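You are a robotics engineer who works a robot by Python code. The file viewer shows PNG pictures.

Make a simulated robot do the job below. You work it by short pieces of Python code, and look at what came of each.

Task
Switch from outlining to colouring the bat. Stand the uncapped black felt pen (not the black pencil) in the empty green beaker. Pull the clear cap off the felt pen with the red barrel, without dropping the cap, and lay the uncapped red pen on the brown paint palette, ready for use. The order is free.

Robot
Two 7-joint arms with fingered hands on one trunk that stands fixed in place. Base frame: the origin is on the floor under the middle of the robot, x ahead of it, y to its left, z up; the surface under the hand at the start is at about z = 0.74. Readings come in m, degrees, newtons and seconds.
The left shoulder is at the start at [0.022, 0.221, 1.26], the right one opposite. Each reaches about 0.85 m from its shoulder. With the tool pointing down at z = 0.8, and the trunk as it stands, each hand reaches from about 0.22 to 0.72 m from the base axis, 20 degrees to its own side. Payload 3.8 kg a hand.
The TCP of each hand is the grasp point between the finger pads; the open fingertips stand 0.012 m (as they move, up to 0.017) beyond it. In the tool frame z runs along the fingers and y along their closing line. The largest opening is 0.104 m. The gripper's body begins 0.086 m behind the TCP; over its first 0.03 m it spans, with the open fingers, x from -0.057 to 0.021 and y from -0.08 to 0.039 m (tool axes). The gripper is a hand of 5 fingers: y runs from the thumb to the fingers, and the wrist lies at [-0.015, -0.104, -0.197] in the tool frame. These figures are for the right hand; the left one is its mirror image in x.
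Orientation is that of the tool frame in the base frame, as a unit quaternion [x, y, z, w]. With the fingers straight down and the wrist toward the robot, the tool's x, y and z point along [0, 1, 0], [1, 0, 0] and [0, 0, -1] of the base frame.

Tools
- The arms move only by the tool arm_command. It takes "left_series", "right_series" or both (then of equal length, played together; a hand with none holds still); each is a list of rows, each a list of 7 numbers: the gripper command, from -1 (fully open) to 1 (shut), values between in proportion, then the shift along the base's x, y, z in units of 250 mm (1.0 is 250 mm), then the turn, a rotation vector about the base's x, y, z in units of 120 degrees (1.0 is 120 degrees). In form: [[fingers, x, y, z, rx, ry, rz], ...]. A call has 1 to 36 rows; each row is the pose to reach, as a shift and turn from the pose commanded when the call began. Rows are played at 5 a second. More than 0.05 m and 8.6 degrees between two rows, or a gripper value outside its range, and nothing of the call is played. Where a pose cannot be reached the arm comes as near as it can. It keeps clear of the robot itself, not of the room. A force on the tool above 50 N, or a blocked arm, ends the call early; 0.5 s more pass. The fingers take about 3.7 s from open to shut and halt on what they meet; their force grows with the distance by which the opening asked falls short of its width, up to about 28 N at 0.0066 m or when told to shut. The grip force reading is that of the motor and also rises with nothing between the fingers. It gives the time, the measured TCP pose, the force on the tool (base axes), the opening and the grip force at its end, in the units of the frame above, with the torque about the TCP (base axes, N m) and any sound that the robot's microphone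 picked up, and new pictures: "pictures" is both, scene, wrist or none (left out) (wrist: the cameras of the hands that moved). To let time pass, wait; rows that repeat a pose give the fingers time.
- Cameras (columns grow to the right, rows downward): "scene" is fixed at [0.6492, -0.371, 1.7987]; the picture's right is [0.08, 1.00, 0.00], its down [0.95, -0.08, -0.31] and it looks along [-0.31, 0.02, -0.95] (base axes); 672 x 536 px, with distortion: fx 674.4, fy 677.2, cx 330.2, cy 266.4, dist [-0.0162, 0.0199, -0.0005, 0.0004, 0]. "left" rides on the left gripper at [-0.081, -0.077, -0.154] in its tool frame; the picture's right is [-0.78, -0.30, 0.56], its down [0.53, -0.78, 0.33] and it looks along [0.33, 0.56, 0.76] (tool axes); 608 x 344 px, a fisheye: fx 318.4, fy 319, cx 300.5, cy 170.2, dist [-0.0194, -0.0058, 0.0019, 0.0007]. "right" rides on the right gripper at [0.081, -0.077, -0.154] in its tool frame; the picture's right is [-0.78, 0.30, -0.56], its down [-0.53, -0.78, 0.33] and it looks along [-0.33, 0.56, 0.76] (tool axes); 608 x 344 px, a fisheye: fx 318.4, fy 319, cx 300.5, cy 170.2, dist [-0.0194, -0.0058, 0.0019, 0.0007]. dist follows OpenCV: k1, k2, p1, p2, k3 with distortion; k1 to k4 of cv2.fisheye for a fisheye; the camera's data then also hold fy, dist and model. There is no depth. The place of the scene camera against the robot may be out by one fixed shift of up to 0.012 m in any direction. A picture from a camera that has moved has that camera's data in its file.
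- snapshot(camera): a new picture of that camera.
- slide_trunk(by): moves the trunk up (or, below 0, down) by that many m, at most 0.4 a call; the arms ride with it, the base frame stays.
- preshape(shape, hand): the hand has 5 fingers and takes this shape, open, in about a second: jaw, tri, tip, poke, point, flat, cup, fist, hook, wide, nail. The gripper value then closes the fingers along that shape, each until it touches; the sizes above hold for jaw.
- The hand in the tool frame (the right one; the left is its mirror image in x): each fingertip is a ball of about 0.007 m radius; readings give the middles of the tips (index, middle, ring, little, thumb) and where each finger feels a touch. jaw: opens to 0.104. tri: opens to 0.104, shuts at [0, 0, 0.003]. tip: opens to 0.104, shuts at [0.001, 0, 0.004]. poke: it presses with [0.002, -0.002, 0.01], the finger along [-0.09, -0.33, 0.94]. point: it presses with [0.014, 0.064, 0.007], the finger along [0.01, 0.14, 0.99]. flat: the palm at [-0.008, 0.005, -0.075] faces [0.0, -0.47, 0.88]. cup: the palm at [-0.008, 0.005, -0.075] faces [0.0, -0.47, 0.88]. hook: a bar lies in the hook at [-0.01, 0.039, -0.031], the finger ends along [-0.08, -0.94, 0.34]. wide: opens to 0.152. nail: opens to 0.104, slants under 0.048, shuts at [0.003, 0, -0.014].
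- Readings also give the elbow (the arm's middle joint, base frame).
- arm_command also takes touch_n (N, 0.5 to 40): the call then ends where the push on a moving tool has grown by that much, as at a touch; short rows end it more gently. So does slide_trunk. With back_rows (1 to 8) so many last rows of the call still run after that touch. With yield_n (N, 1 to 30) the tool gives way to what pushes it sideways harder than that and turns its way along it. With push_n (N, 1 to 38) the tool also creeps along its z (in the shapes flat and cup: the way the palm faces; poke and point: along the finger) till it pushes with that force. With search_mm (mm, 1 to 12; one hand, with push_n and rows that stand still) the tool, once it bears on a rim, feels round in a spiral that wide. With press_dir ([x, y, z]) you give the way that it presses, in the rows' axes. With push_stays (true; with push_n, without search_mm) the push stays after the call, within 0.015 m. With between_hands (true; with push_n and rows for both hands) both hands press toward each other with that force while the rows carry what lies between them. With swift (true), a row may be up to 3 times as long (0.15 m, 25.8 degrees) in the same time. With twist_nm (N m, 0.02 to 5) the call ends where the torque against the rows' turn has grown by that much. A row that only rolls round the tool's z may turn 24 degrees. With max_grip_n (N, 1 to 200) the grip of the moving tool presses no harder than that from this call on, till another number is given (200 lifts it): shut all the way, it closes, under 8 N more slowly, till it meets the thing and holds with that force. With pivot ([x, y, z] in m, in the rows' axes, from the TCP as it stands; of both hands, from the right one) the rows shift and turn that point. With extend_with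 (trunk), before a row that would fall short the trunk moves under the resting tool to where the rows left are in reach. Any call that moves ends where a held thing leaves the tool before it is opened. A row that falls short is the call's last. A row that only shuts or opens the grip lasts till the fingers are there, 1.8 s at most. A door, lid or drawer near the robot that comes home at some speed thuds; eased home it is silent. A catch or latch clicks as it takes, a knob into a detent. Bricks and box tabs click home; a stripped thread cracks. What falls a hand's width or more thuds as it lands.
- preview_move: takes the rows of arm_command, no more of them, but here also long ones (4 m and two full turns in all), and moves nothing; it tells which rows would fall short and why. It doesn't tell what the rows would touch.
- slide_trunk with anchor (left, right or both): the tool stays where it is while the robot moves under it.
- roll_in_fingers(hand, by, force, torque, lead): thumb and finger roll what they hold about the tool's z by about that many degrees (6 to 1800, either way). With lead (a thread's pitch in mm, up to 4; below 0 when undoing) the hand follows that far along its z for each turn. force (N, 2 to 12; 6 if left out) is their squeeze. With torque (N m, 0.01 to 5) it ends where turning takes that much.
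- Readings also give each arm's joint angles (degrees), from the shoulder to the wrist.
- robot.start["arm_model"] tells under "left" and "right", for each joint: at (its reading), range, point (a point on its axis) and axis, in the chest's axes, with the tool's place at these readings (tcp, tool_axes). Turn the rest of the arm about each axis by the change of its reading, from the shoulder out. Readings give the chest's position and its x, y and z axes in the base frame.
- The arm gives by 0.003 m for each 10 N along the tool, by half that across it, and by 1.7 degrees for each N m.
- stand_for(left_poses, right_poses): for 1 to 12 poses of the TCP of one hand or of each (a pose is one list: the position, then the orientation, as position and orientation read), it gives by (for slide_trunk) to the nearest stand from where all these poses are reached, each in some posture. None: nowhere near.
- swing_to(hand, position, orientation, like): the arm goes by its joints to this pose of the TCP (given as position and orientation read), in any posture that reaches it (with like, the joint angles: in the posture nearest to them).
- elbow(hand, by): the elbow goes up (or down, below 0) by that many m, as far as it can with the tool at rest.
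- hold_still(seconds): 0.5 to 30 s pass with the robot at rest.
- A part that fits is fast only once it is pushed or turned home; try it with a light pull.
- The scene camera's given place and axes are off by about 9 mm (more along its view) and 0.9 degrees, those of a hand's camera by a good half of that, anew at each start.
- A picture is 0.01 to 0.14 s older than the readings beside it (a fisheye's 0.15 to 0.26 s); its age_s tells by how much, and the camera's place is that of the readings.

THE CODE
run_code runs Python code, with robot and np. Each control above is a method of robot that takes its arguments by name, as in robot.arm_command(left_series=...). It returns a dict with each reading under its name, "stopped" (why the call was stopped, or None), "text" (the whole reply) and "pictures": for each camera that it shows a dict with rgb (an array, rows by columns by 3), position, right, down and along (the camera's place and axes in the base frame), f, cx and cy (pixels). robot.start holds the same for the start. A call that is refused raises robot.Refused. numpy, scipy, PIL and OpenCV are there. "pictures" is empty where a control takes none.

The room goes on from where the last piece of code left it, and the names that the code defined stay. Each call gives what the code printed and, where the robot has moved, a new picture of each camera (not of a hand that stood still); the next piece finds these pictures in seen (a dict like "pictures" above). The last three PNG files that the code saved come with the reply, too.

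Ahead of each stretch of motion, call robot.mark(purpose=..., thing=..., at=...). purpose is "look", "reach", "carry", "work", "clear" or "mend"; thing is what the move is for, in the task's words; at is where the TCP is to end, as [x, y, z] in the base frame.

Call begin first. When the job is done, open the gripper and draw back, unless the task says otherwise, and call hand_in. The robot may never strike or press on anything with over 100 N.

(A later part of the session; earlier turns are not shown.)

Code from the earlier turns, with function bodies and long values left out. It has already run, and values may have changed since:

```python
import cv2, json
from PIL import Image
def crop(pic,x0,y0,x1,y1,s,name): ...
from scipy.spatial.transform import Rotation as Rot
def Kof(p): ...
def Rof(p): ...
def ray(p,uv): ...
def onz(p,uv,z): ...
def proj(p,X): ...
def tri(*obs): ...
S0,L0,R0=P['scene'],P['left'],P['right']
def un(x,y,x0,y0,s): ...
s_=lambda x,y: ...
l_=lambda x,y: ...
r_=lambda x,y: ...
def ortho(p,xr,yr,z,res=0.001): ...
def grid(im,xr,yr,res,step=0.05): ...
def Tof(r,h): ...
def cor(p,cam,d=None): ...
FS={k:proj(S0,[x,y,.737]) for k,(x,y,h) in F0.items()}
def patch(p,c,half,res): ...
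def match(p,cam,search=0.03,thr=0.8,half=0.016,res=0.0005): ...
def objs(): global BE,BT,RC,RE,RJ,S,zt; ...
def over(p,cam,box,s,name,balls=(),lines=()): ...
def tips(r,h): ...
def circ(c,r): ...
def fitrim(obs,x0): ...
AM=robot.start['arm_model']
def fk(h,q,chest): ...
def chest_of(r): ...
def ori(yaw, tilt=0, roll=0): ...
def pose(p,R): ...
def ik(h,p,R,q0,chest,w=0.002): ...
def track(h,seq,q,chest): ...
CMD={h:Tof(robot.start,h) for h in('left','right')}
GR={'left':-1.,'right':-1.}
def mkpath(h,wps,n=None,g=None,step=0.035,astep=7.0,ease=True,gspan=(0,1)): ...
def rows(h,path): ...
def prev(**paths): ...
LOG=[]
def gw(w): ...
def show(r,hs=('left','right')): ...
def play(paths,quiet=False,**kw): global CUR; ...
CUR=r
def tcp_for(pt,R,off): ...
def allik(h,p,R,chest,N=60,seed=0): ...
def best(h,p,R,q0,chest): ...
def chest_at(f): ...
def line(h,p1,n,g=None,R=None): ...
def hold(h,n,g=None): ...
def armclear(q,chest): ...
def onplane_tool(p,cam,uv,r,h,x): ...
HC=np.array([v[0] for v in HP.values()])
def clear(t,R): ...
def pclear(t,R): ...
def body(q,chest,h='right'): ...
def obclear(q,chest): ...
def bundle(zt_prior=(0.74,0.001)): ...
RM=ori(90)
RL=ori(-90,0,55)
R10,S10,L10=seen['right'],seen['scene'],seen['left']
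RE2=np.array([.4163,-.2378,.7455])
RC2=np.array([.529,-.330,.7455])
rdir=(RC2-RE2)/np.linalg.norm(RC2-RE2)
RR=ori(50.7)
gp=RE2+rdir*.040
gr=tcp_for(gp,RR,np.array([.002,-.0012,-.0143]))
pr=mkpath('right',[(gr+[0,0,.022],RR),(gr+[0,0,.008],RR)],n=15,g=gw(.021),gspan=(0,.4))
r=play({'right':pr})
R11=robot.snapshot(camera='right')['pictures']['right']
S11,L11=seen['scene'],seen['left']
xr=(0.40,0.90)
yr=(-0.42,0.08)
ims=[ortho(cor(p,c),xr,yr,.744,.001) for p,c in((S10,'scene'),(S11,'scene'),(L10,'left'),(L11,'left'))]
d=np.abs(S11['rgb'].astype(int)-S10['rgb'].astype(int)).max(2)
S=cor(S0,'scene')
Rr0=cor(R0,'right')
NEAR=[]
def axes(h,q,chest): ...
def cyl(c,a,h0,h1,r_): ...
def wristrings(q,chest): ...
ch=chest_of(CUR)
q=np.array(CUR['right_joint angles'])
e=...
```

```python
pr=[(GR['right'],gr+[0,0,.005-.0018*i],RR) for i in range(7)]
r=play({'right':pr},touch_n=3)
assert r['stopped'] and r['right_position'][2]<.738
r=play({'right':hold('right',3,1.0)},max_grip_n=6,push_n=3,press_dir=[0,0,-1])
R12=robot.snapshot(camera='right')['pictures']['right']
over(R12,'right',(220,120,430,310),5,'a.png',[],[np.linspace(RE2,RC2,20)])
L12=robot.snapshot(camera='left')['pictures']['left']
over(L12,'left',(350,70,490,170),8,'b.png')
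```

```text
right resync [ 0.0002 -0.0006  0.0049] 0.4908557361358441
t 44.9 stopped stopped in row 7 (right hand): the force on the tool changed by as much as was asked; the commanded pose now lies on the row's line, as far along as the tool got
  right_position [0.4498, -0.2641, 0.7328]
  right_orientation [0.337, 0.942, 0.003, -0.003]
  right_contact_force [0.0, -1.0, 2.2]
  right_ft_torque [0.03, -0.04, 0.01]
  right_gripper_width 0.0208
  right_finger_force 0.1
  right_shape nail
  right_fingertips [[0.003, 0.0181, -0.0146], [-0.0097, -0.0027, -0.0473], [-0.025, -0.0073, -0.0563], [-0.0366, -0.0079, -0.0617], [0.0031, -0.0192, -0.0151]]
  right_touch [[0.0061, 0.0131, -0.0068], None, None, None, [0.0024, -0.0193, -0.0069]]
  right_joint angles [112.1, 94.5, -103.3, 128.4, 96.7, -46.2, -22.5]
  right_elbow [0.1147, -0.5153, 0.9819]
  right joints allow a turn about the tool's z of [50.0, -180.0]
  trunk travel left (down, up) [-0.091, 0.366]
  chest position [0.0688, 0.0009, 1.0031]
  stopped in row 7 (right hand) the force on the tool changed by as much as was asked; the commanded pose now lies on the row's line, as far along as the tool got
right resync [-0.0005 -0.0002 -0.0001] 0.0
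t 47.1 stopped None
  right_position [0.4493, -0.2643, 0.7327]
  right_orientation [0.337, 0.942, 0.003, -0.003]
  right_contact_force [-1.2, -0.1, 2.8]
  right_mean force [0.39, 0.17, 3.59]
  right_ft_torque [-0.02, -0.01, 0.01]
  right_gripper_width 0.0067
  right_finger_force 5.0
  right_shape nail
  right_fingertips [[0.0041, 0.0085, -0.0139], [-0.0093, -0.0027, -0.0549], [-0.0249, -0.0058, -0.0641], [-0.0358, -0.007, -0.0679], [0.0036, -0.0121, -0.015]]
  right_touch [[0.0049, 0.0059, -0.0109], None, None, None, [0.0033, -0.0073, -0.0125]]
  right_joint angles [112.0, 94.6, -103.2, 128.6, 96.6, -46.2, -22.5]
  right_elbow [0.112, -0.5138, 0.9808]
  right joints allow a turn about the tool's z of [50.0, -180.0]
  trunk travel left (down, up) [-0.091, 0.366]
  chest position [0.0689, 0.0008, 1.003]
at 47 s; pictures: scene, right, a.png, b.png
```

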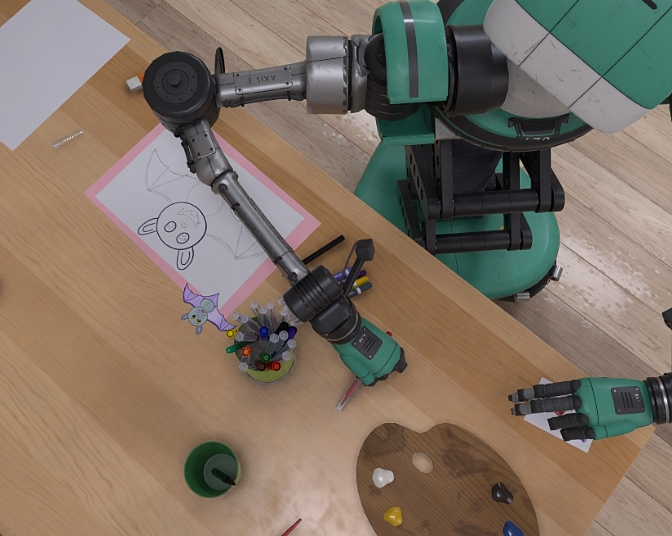

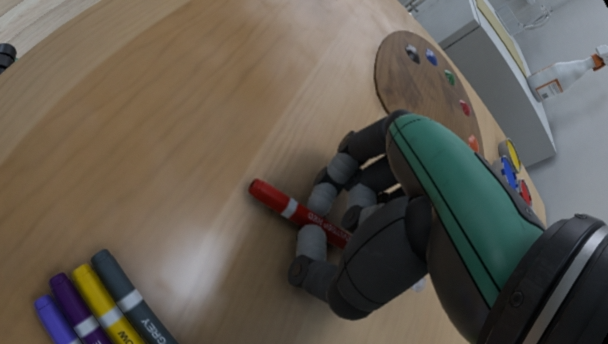

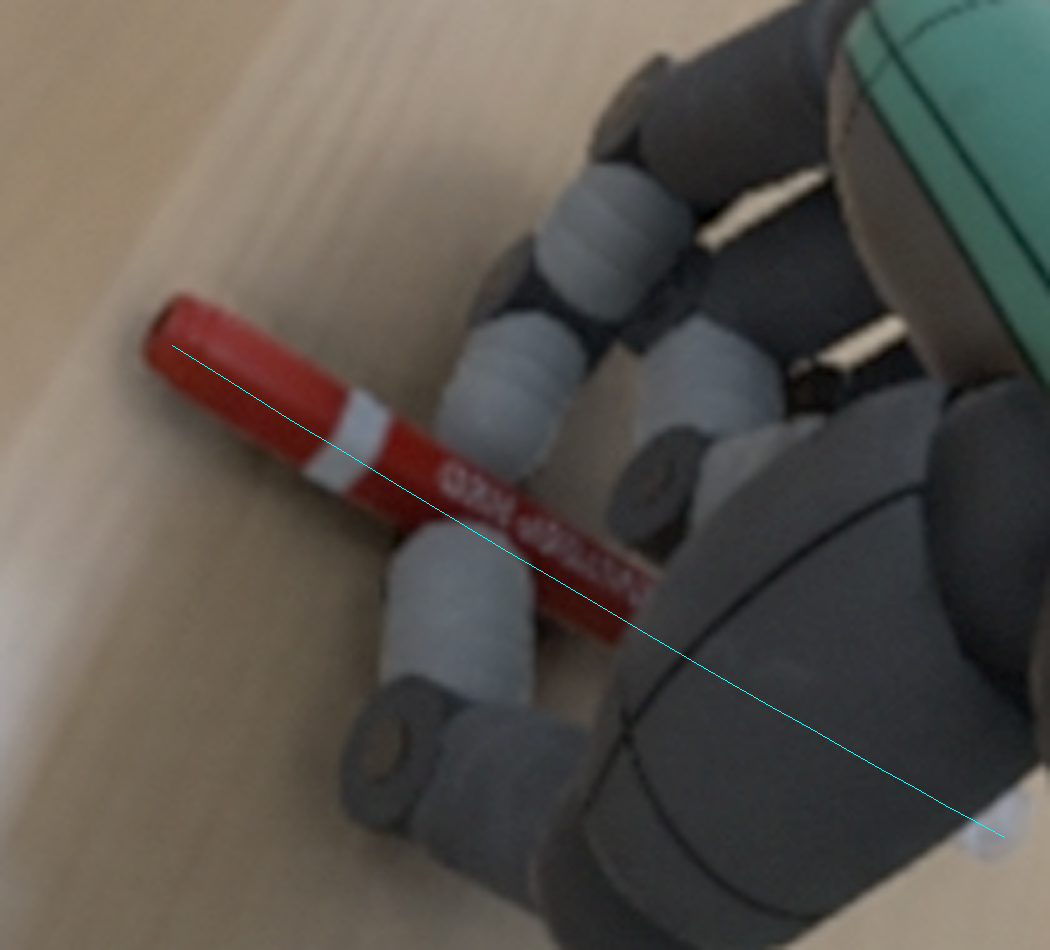

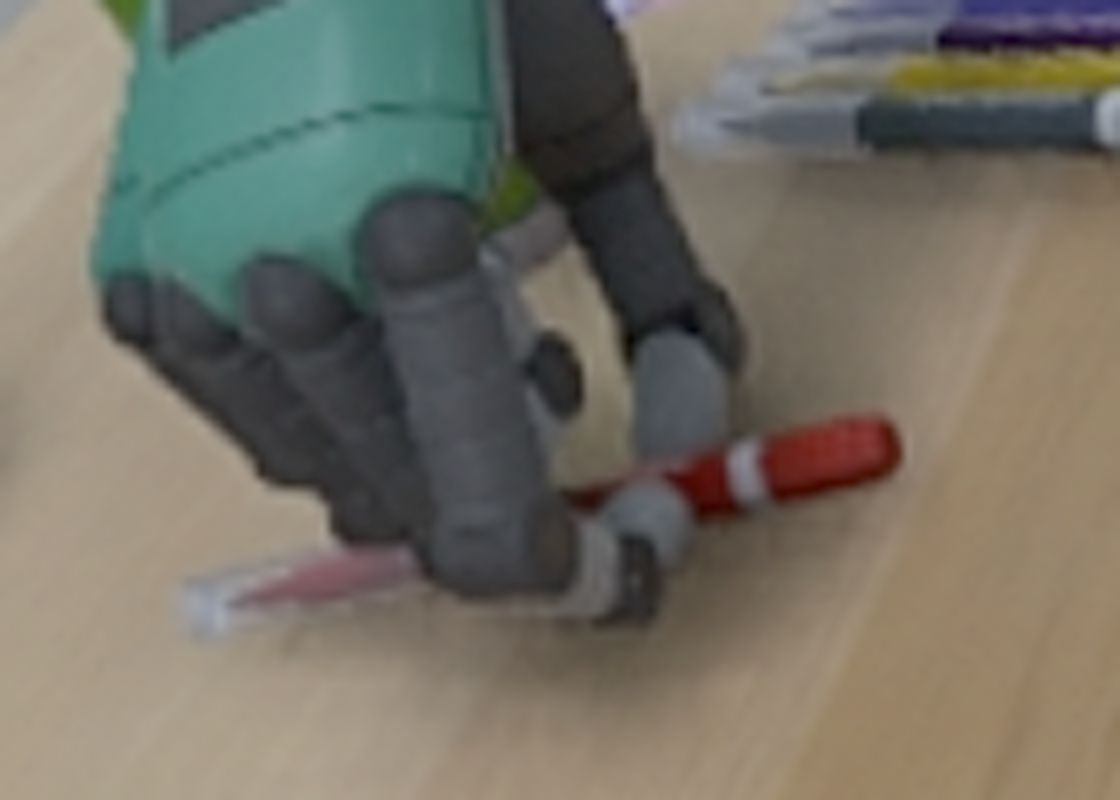

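```python
MR=np.array([.46,-.205,.806])
robot.mark(purpose='carry',thing='felt pen with the red barrel',at=[float(v) for v in MR])
r=play({'right':line('right',CMD['right'][0]+[0,.002,.032],4)})
R13=robot.snapshot(camera='right')['pictures']['right']
over(R13,'right',(220,120,430,310),5,'a.png')
L13=robot.snapshot(camera='left')['pictures']['left']
over(L13,'left',(340,50,480,160),8,'b.png')
```

```text
right err [ 0.0005  0.0014 -0.0003] 0.23
t 48.2 stopped None
  right_position [0.4498, -0.2609, 0.7644]
  right_orientation [0.337, 0.941, 0.003, -0.001]
  right_contact_force [0.5, 0.0, 0.8]
  right_ft_torque [0.04, 0.0, 0.0]
  right_gripper_width 0.005
  right_finger_force 5.9
  right_shape nail
  right_fingertips [[0.0036, 0.0073, -0.0128], [-0.0092, -0.0014, -0.0579], [-0.0245, -0.005, -0.0655], [-0.0367, -0.006, -0.0699], [0.0036, -0.0121, -0.015]]
  right_touch [[0.0012, 0.0029, -0.0105], None, None, None, [0.0009, -0.0064, -0.0095]]
  right_joint angles [113.9, 95.4, -99.1, 129.7, 99.2, -51.0, -21.0]
  right_elbow [0.1076, -0.5158, 0.9829]
  right joints allow a turn about the tool's z of [40.0, -180.0]
  trunk travel left (down, up) [-0.091, 0.366]
  chest position [0.069, 0.0008, 1.0031]
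at 48 s; pictures: scene, right, a.png, b.png
```

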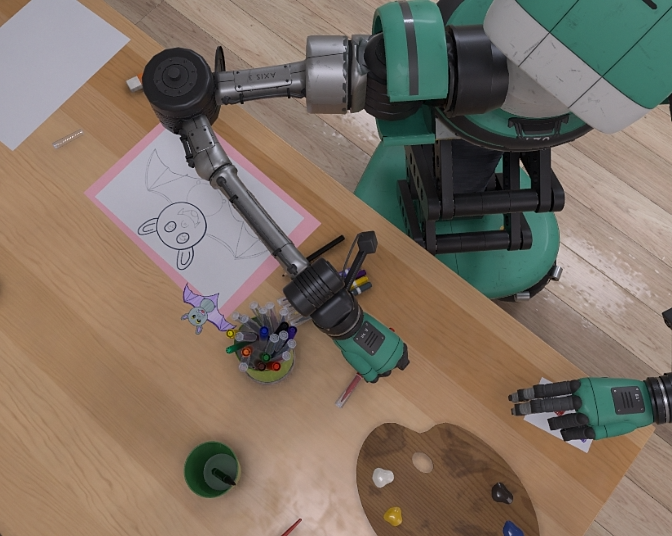

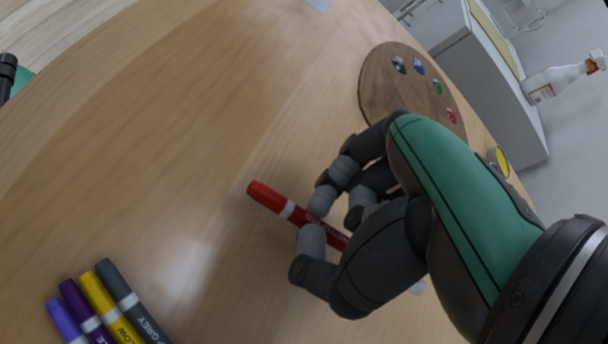

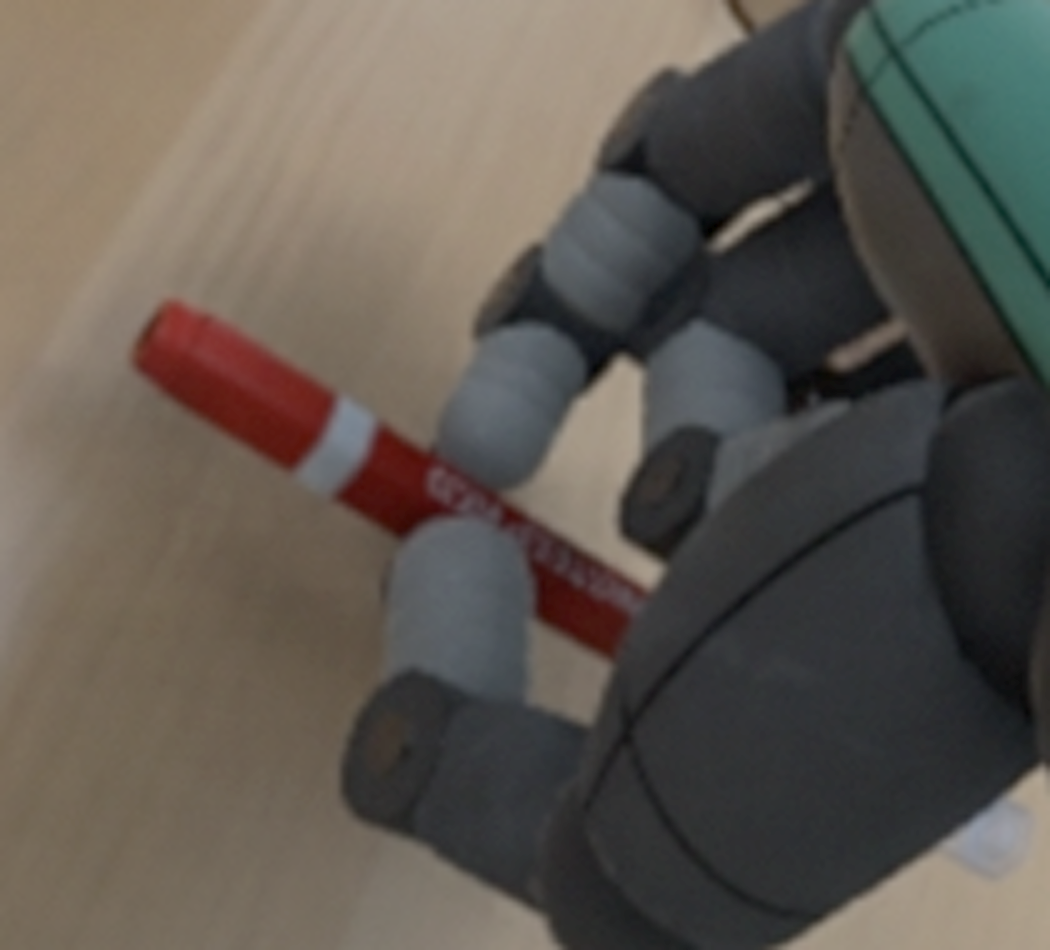

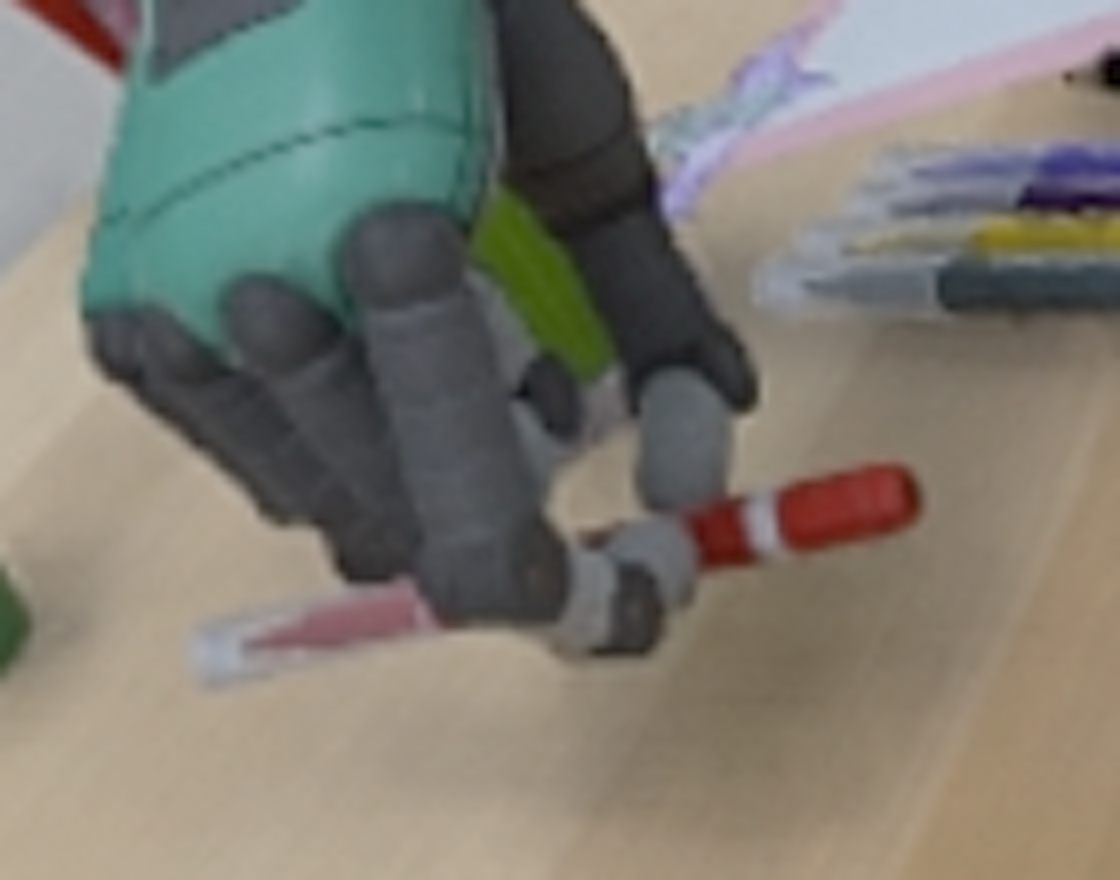

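```python
MR=np.array([.46,-.205,.81]);ML=np.array([.543,-.207,.82])
robot.mark(purpose='carry',thing='felt pen with the red barrel',at=[float(v) for v in MR])
GR['left']=gw(.0813);CMD['left']=Tof(CUR,'left')
p0=CMD['right'][0]
pr=mkpath('right',[(p0+[.001,.014,.022],ori(57)),(MR,RM)],step=.01,astep=5)
pl=mkpath('left',[(ML-RL[:,2]*.05+[.004,0,0],RL)],n=len(pr),g=gw(.032),gspan=(0,.6))
print(len(pr))
r=play({'right':pr,'left':pl})
```

```text
11
right err [ 0.0009  0.0008 -0.0005] 0.49
left err [ 0.0008 -0.0005  0.001 ] 0.33
t 50.9 stopped None
  left_position [0.5478, -0.1665, 0.8497]
  left_orientation [0.887, -0.002, 0.002, 0.462]
  left_contact_force [0.5, 0.2, 0.2]
  left_ft_torque [-0.01, 0.01, -0.01]
  left_gripper_width 0.0314
  left_finger_force 0.1
  left_shape tri
  left_fingertips [[-0.0093, 0.0229, 0.0041], [0.0089, 0.0236, 0.0035], [0.0252, -0.0072, -0.0561], [0.0361, -0.0087, -0.0614], [0.0, -0.0246, 0.0019]]
  left_joint angles [59.6, 8.2, -38.0, 85.0, 106.4, -52.7, -64.5]
  left_elbow [0.3133, 0.2434, 0.7788]
  right_position [0.4609, -0.2042, 0.8095]
  right_orientation [0.001, 1.0, -0.001, 0.004]
  right_contact_force [-0.5, 0.2, 0.1]
  right_ft_torque [-0.01, 0.04, 0.01]
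  right_gripper_width 0.005
  right_finger_force 5.8
  right_shape nail
  right_fingertips [[0.0036, 0.0073, -0.0128], [-0.0092, -0.0014, -0.0579], [-0.025, -0.0039, -0.0659], [-0.0374, -0.006, -0.0705], [0.0036, -0.0121, -0.015]]
  right_touch [[0.0001, 0.0028, -0.0097], None, None, None, [0.0011, -0.0059, -0.0114]]
  right_joint angles [115.3, 76.2, -92.8, 116.4, 121.5, -68.3, -55.2]
  right_elbow [0.2027, -0.4977, 0.9952]
  left joints allow a turn about the tool's z of [120.0, -30.0]
  right joints allow a turn about the tool's z of [90.0, -140.0]
  trunk travel left (down, up) [-0.091, 0.366]
  chest position [0.069, 0.0007, 1.0032]
at 51 s; pictures: scene, right, left
```

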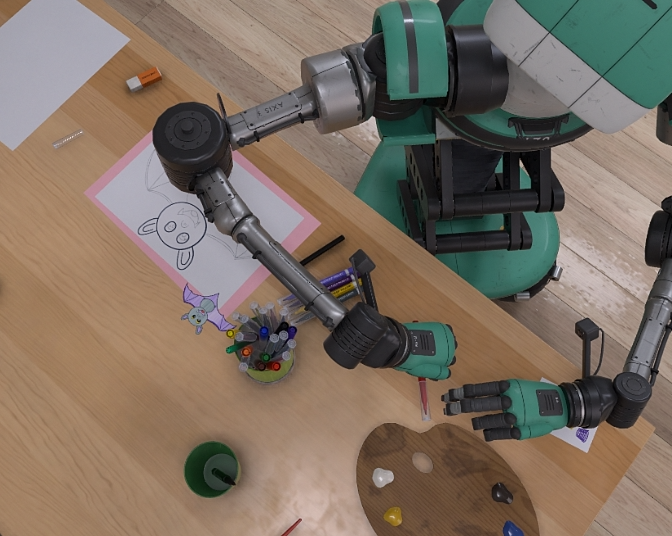

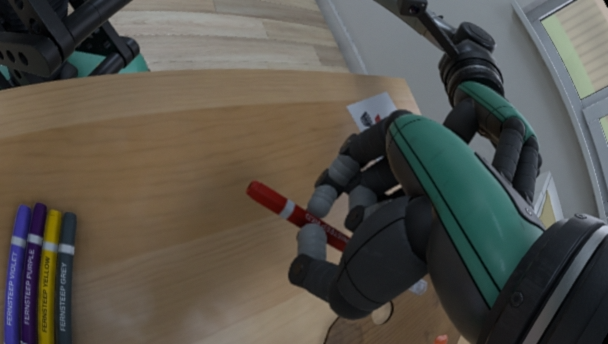

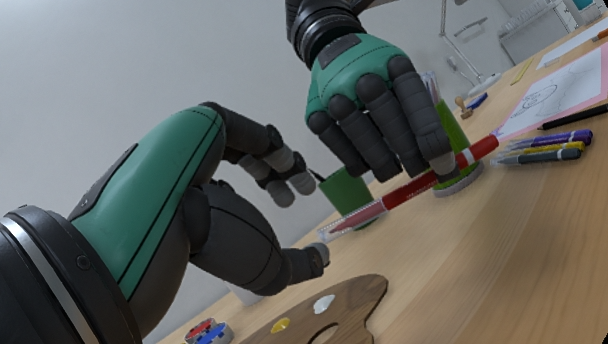

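```python
def snap(c): return robot.snapshot(camera=c)['pictures'][c]
R14,L14,S14=snap('right'),snap('left'),snap('scene');r14=CUR
t,R=Tof(CUR,'right');pen=np.linspace(t+R@[.043,-.002,-.0095],t+R@[-.1045,-.002,-.0095],12)
TL=[(c,.007) for c in np.vstack([tips(CUR,'left')[[0,1,4]],tips(CUR,'right')[[0,4]]])]
over(R14,'right',(220,120,460,320),5,'a.png',TL,[pen])
over(L14,'left',(220,70,500,300),4,'b.png',TL,[pen])
over(S14,'scene',(370,290,510,430),8,'c.png',TL,[pen])
```

```text
at 51 s; pictures: a.png, b.png, c.png
```

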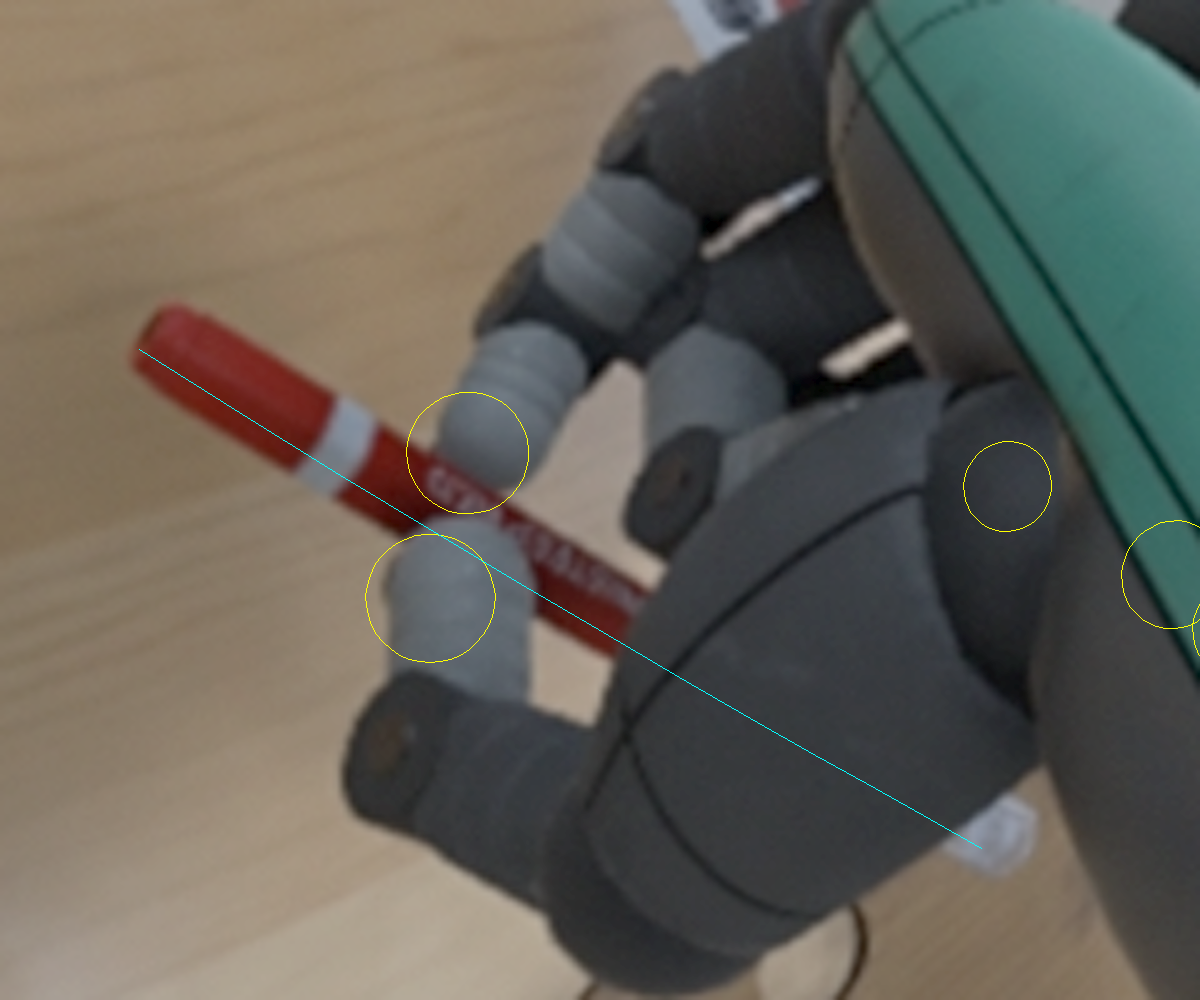

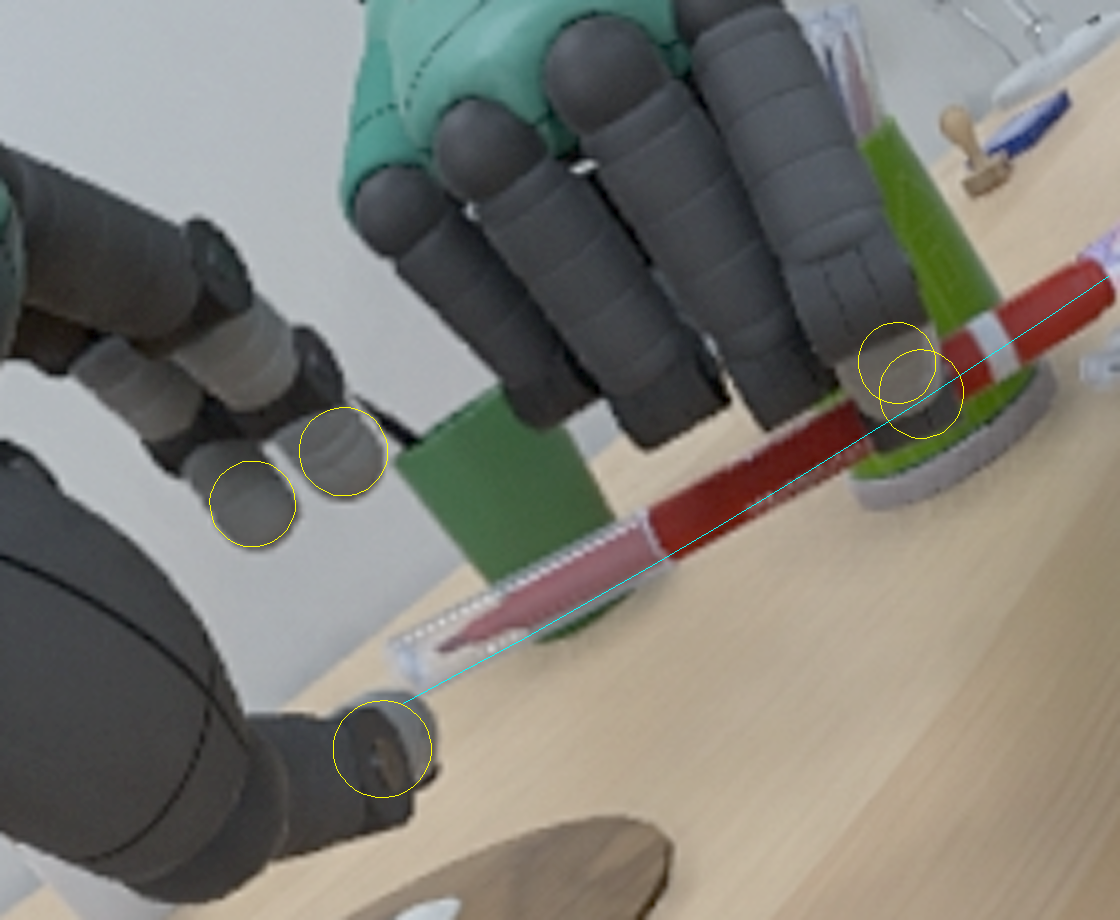

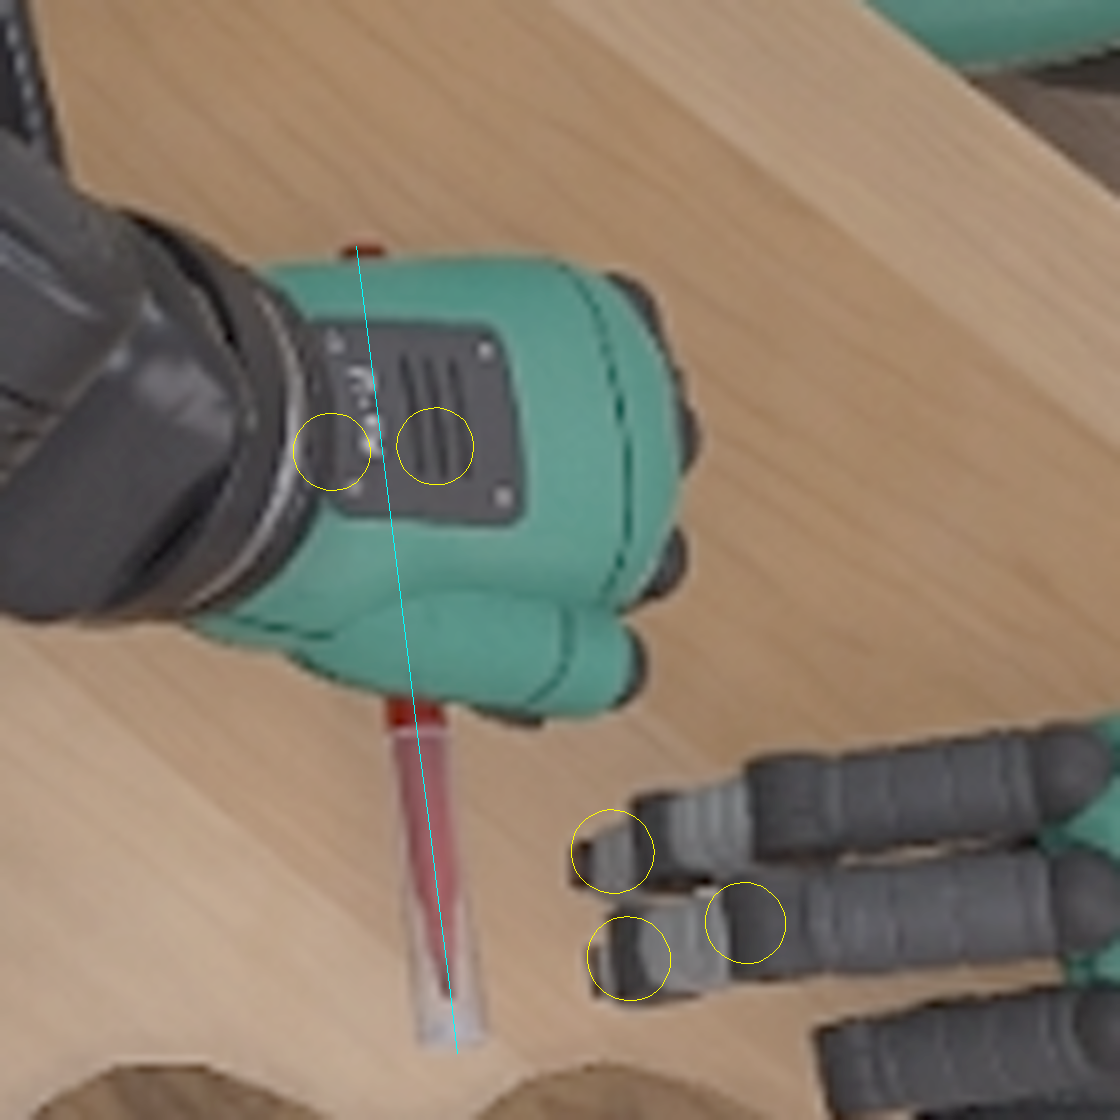

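```python
s_1=lambda x,y:(cor(S14,'scene'),un(x,y,370,290,8));l_1=lambda x,y:(cor(L14,'left'),un(x,y,220,70,4));r_1=lambda x,y:(cor(R14,'right'),un(x,y,220,120,5))
CE,e=tri(s_1(452,1043),l_1(403,668));print('cap end',CE,e,tri(s_1(452,1043),l_1(403,668),r_1(1000,838)))
CM,e=tri(s_1(416,733),l_1(659,536));print('mouth',CM,e)
PB,e=tri(s_1(362,247),l_1(1101,276));print('back',PB,e,tri(s_1(362,247),l_1(1101,276),r_1(152,330)))
ax=(CE-PB)/np.linalg.norm(CE-PB);print(ax,np.linalg.norm(CE-PB),np.linalg.norm(CE-CM))
Ra=Rot.align_vectors([ax],[[1,0,0]])[0].as_matrix()
RLg=Ra@RL;cg=CE-ax*.024
ML=cg-RLg@np.array([0,-.0015,.001]);print(ML)
pl=mkpath('left',[(ML,RLg)],step=.012,g=gw(.024));prev(left=pl+[(1,ML+ax*s,RLg) for s in(.02,.04,.06)])
HC0=HC.copy();ch=chest_of(CUR);q=np.array(CUR['right_joint angles']);ql,e=ik('left',ML,RLg,np.array(CUR['left_joint angles']),ch);Bl=body(ql,ch,'left')
print(ql.round(),sorted((round(float(np.linalg.norm(a[0]-b[0])-a[1]-b[1]),3),a[2],b[2]) for a in body(q,ch) for b in Bl)[:3],min((round(b[0][2]-b[1],3),b[2]) for b in Bl if b[0][0]-b[0][1]>.36))
```

```text
cap end [ 0.5632 -0.2084  0.8252] [0.001 0.001] (array([ 0.5628, -0.2074,  0.8252]), array([0.0014, 0.001 , 0.0011]))
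mouth [ 0.5086 -0.2072  0.8228] [0.0005 0.0005]
back [ 0.4187 -0.2053  0.8196] [0.0004 0.0004] (array([ 0.4185, -0.2047,  0.8197]), array([0.0006, 0.0007, 0.001 ]))
[ 0.999  -0.0214  0.039 ] 0.14462337339919387 0.05467454361058987
[ 0.5392 -0.2079  0.8261]
every row is in reach
left fingertips at the last pose, as now bent (base frame): [[0.589, -0.225, 0.846], [0.607, -0.226, 0.846], [0.624, -0.16, 0.857], [0.635, -0.154, 0.859], [0.6, -0.198, 0.808]]
[ 59.   3. -41.  79. 105. -51. -71.] [(0.004, 'palm', 'palm'), (0.006, 'litMCP', 'palm'), (0.008, 'litM', 'idxPIP')] (np.float64(0.792), 'fore')
at 51 s; pictures: scene
```

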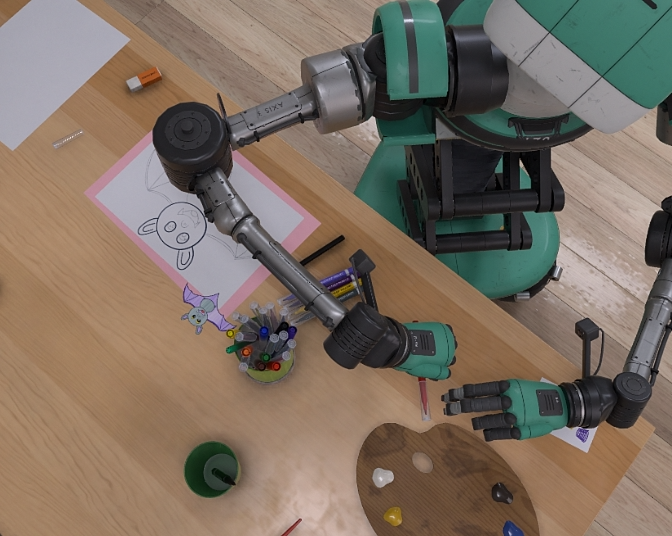

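```python
CE=np.array([.563,-.2076,.8252]);ax=np.array([.999,-.018,.036]);ax/=np.linalg.norm(ax)
Ra=Rot.align_vectors([ax],[[1,0,0]])[0].as_matrix()
RLg=Ra@ori(-90,0,60);cg=CE-ax*.021
ML=cg-RLg@np.array([0,-.001,.0028]);print(ML)
robot.mark(purpose='reach',thing='clear cap of the red felt pen',at=[float(v) for v in ML])
pl=mkpath('left',[(ML,RLg)],step=.009,g=gw(.022),gspan=(.3,1));prev(left=pl)
r=play({'left':pl})
def look(n=0):
    global Rv,Lv,Sv
    Rv,Lv,Sv=snap('right'),snap('left'),snap('scene')
    TL=[(c,.007) for c in tips(CUR,'left')[[0,1,4]]] if n else []
    over(Rv,'right',(220,120,460,320),5,'a.png',TL)
    over(Lv,'left',(220,70,540,300),4,'b.png',TL)
    over(Sv,'scene',(370,300,510,470),6,'c.png',TL)
look(1)
```

```text
[ 0.542  -0.2053  0.8267]
every row is in reach
left fingertips at the last pose, as now bent (base frame): [[0.532, -0.22, 0.845], [0.55, -0.22, 0.846], [0.567, -0.154, 0.851], [0.578, -0.148, 0.852], [0.543, -0.196, 0.805]]
left err [0.0002 0.0001 0.0006] 0.03
t 52.6 stopped None
  left_position [0.5422, -0.2052, 0.8273]
  left_orientation [0.866, -0.017, 0.011, 0.5]
  left_contact_force [0.3, 0.3, 0.7]
  left_ft_torque [0.0, 0.02, 0.04]
  left_gripper_width 0.0231
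  left_finger_force 0.0
  left_shape tri
  left_fingertips [[-0.0093, 0.0183, 0.0042], [0.0093, 0.0175, 0.0029], [0.0251, -0.0066, -0.0548], [0.037, -0.0092, -0.0627], [0.0001, -0.0195, 0.0024]]
  left_joint angles [56.6, 0.7, -37.3, 77.7, 108.8, -52.9, -76.4]
  left_elbow [0.3002, 0.2091, 0.7677]
  left joints allow a turn about the tool's z of [120.0, -30.0]
  trunk travel left (down, up) [-0.091, 0.366]
  chest position [0.069, 0.0007, 1.0032]
at 53 s; pictures: scene, left, a.png, b.png, c.png
```

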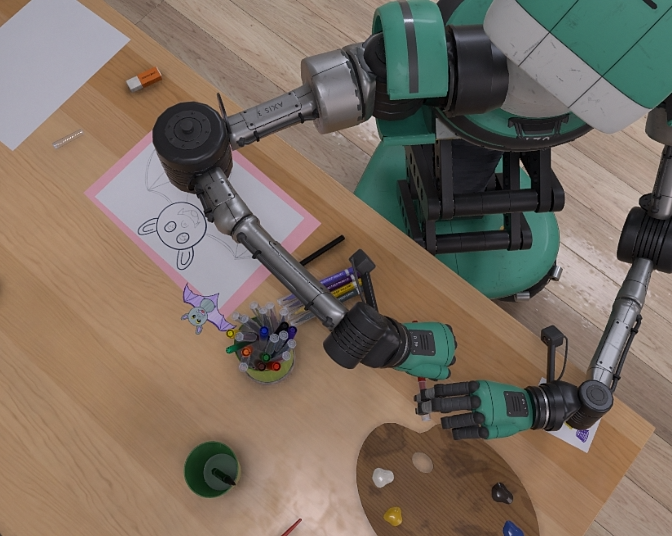

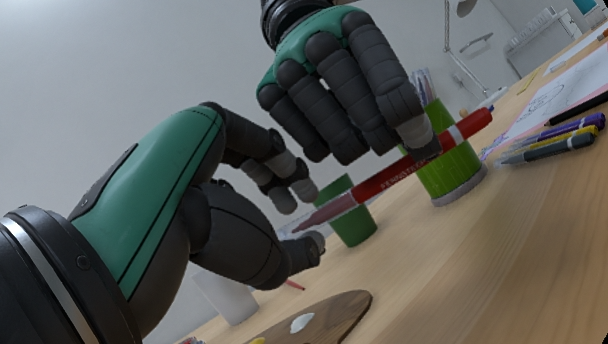

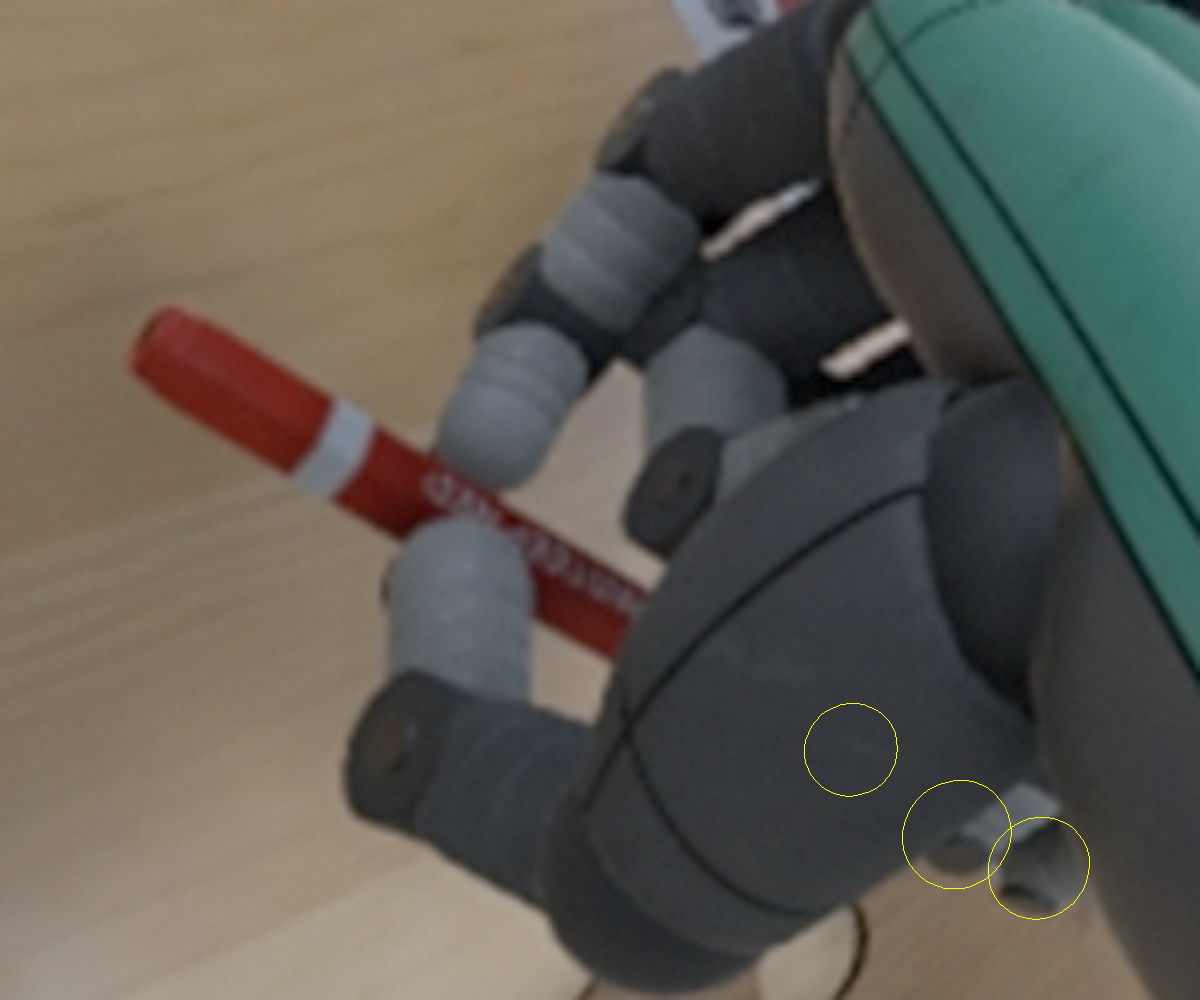

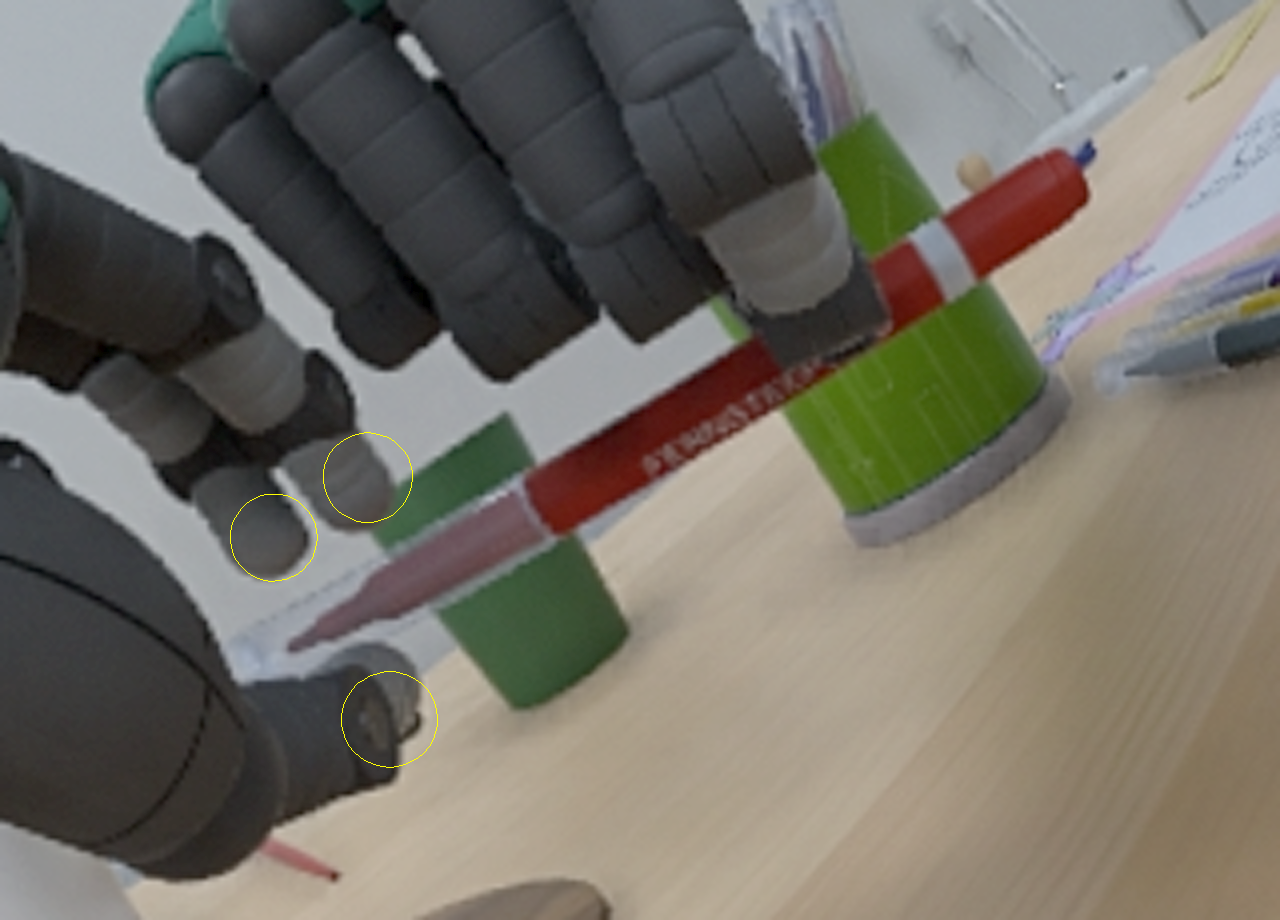

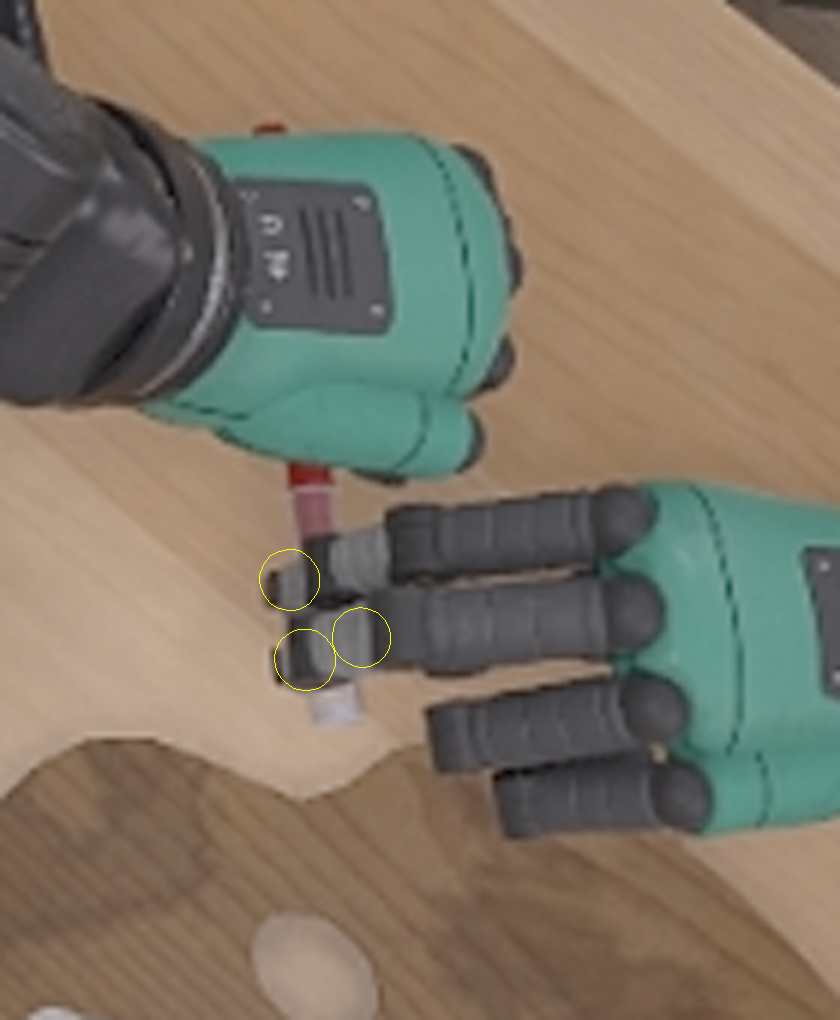

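```python
r=play({'left':hold('left',2,1.0)},max_grip_n=18,quiet=True);show(r)
look()
```

```text
left err [0.0002 0.0003 0.0006] 0.03
t 54.3 stopped None
  left_position [0.5422, -0.205, 0.8273]
  left_orientation [0.866, -0.017, 0.011, 0.5]
  left_contact_force [0.5, 1.2, -0.2]
  left_mean force [-0.02, 0.12, -0.08]
  left_ft_torque [-0.03, -0.01, 0.03]
  left_gripper_width 0.005
  left_finger_force 4.9
  left_shape tri
  left_fingertips [[-0.0092, 0.0093, 0.0047], [0.0075, 0.0103, 0.0034], [0.0255, -0.007, -0.0612], [0.0364, -0.0076, -0.0669], [-0.0002, -0.0122, 0.0024]]
  left_touch [[-0.0093, 0.0051, 0.007], [0.0094, 0.0049, 0.0057], None, None, [-0.0005, -0.0077, 0.0055]]
  left_joint angles [56.6, 0.7, -37.3, 77.7, 108.8, -52.9, -76.3]
  left_elbow [0.3002, 0.2091, 0.7677]
  right_position [0.461, -0.2045, 0.8094]
  right_orientation [0.002, 1.0, -0.001, 0.004]
  right_contact_force [-0.3, -0.2, -0.9]
  right_mean force [-0.1, -0.03, -0.03]
  right_ft_torque [0.01, 0.02, 0.01]
  right_gripper_width 0.0044
  right_finger_force 5.5
  right_shape nail
  right_fingertips [[0.0039, 0.008, -0.0144], [-0.0092, -0.0014, -0.0579], [-0.025, -0.0039, -0.0659], [-0.0374, -0.006, -0.0705], [0.0036, -0.0121, -0.015]]
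  right_touch [[0.0015, 0.003, -0.01], None, None, None, [0.0019, -0.0072, -0.0108]]
  right_joint angles [115.3, 76.3, -92.8, 116.4, 121.5, -68.2, -55.2]
  right_elbow [0.2027, -0.4977, 0.9952]
  left joints allow a turn about the tool's z of [120.0, -30.0]
  trunk travel left (down, up) [-0.091, 0.366]
  chest position [0.069, 0.0007, 1.0032]
at 54 s; pictures: scene, left, a.png, b.png, c.png
```

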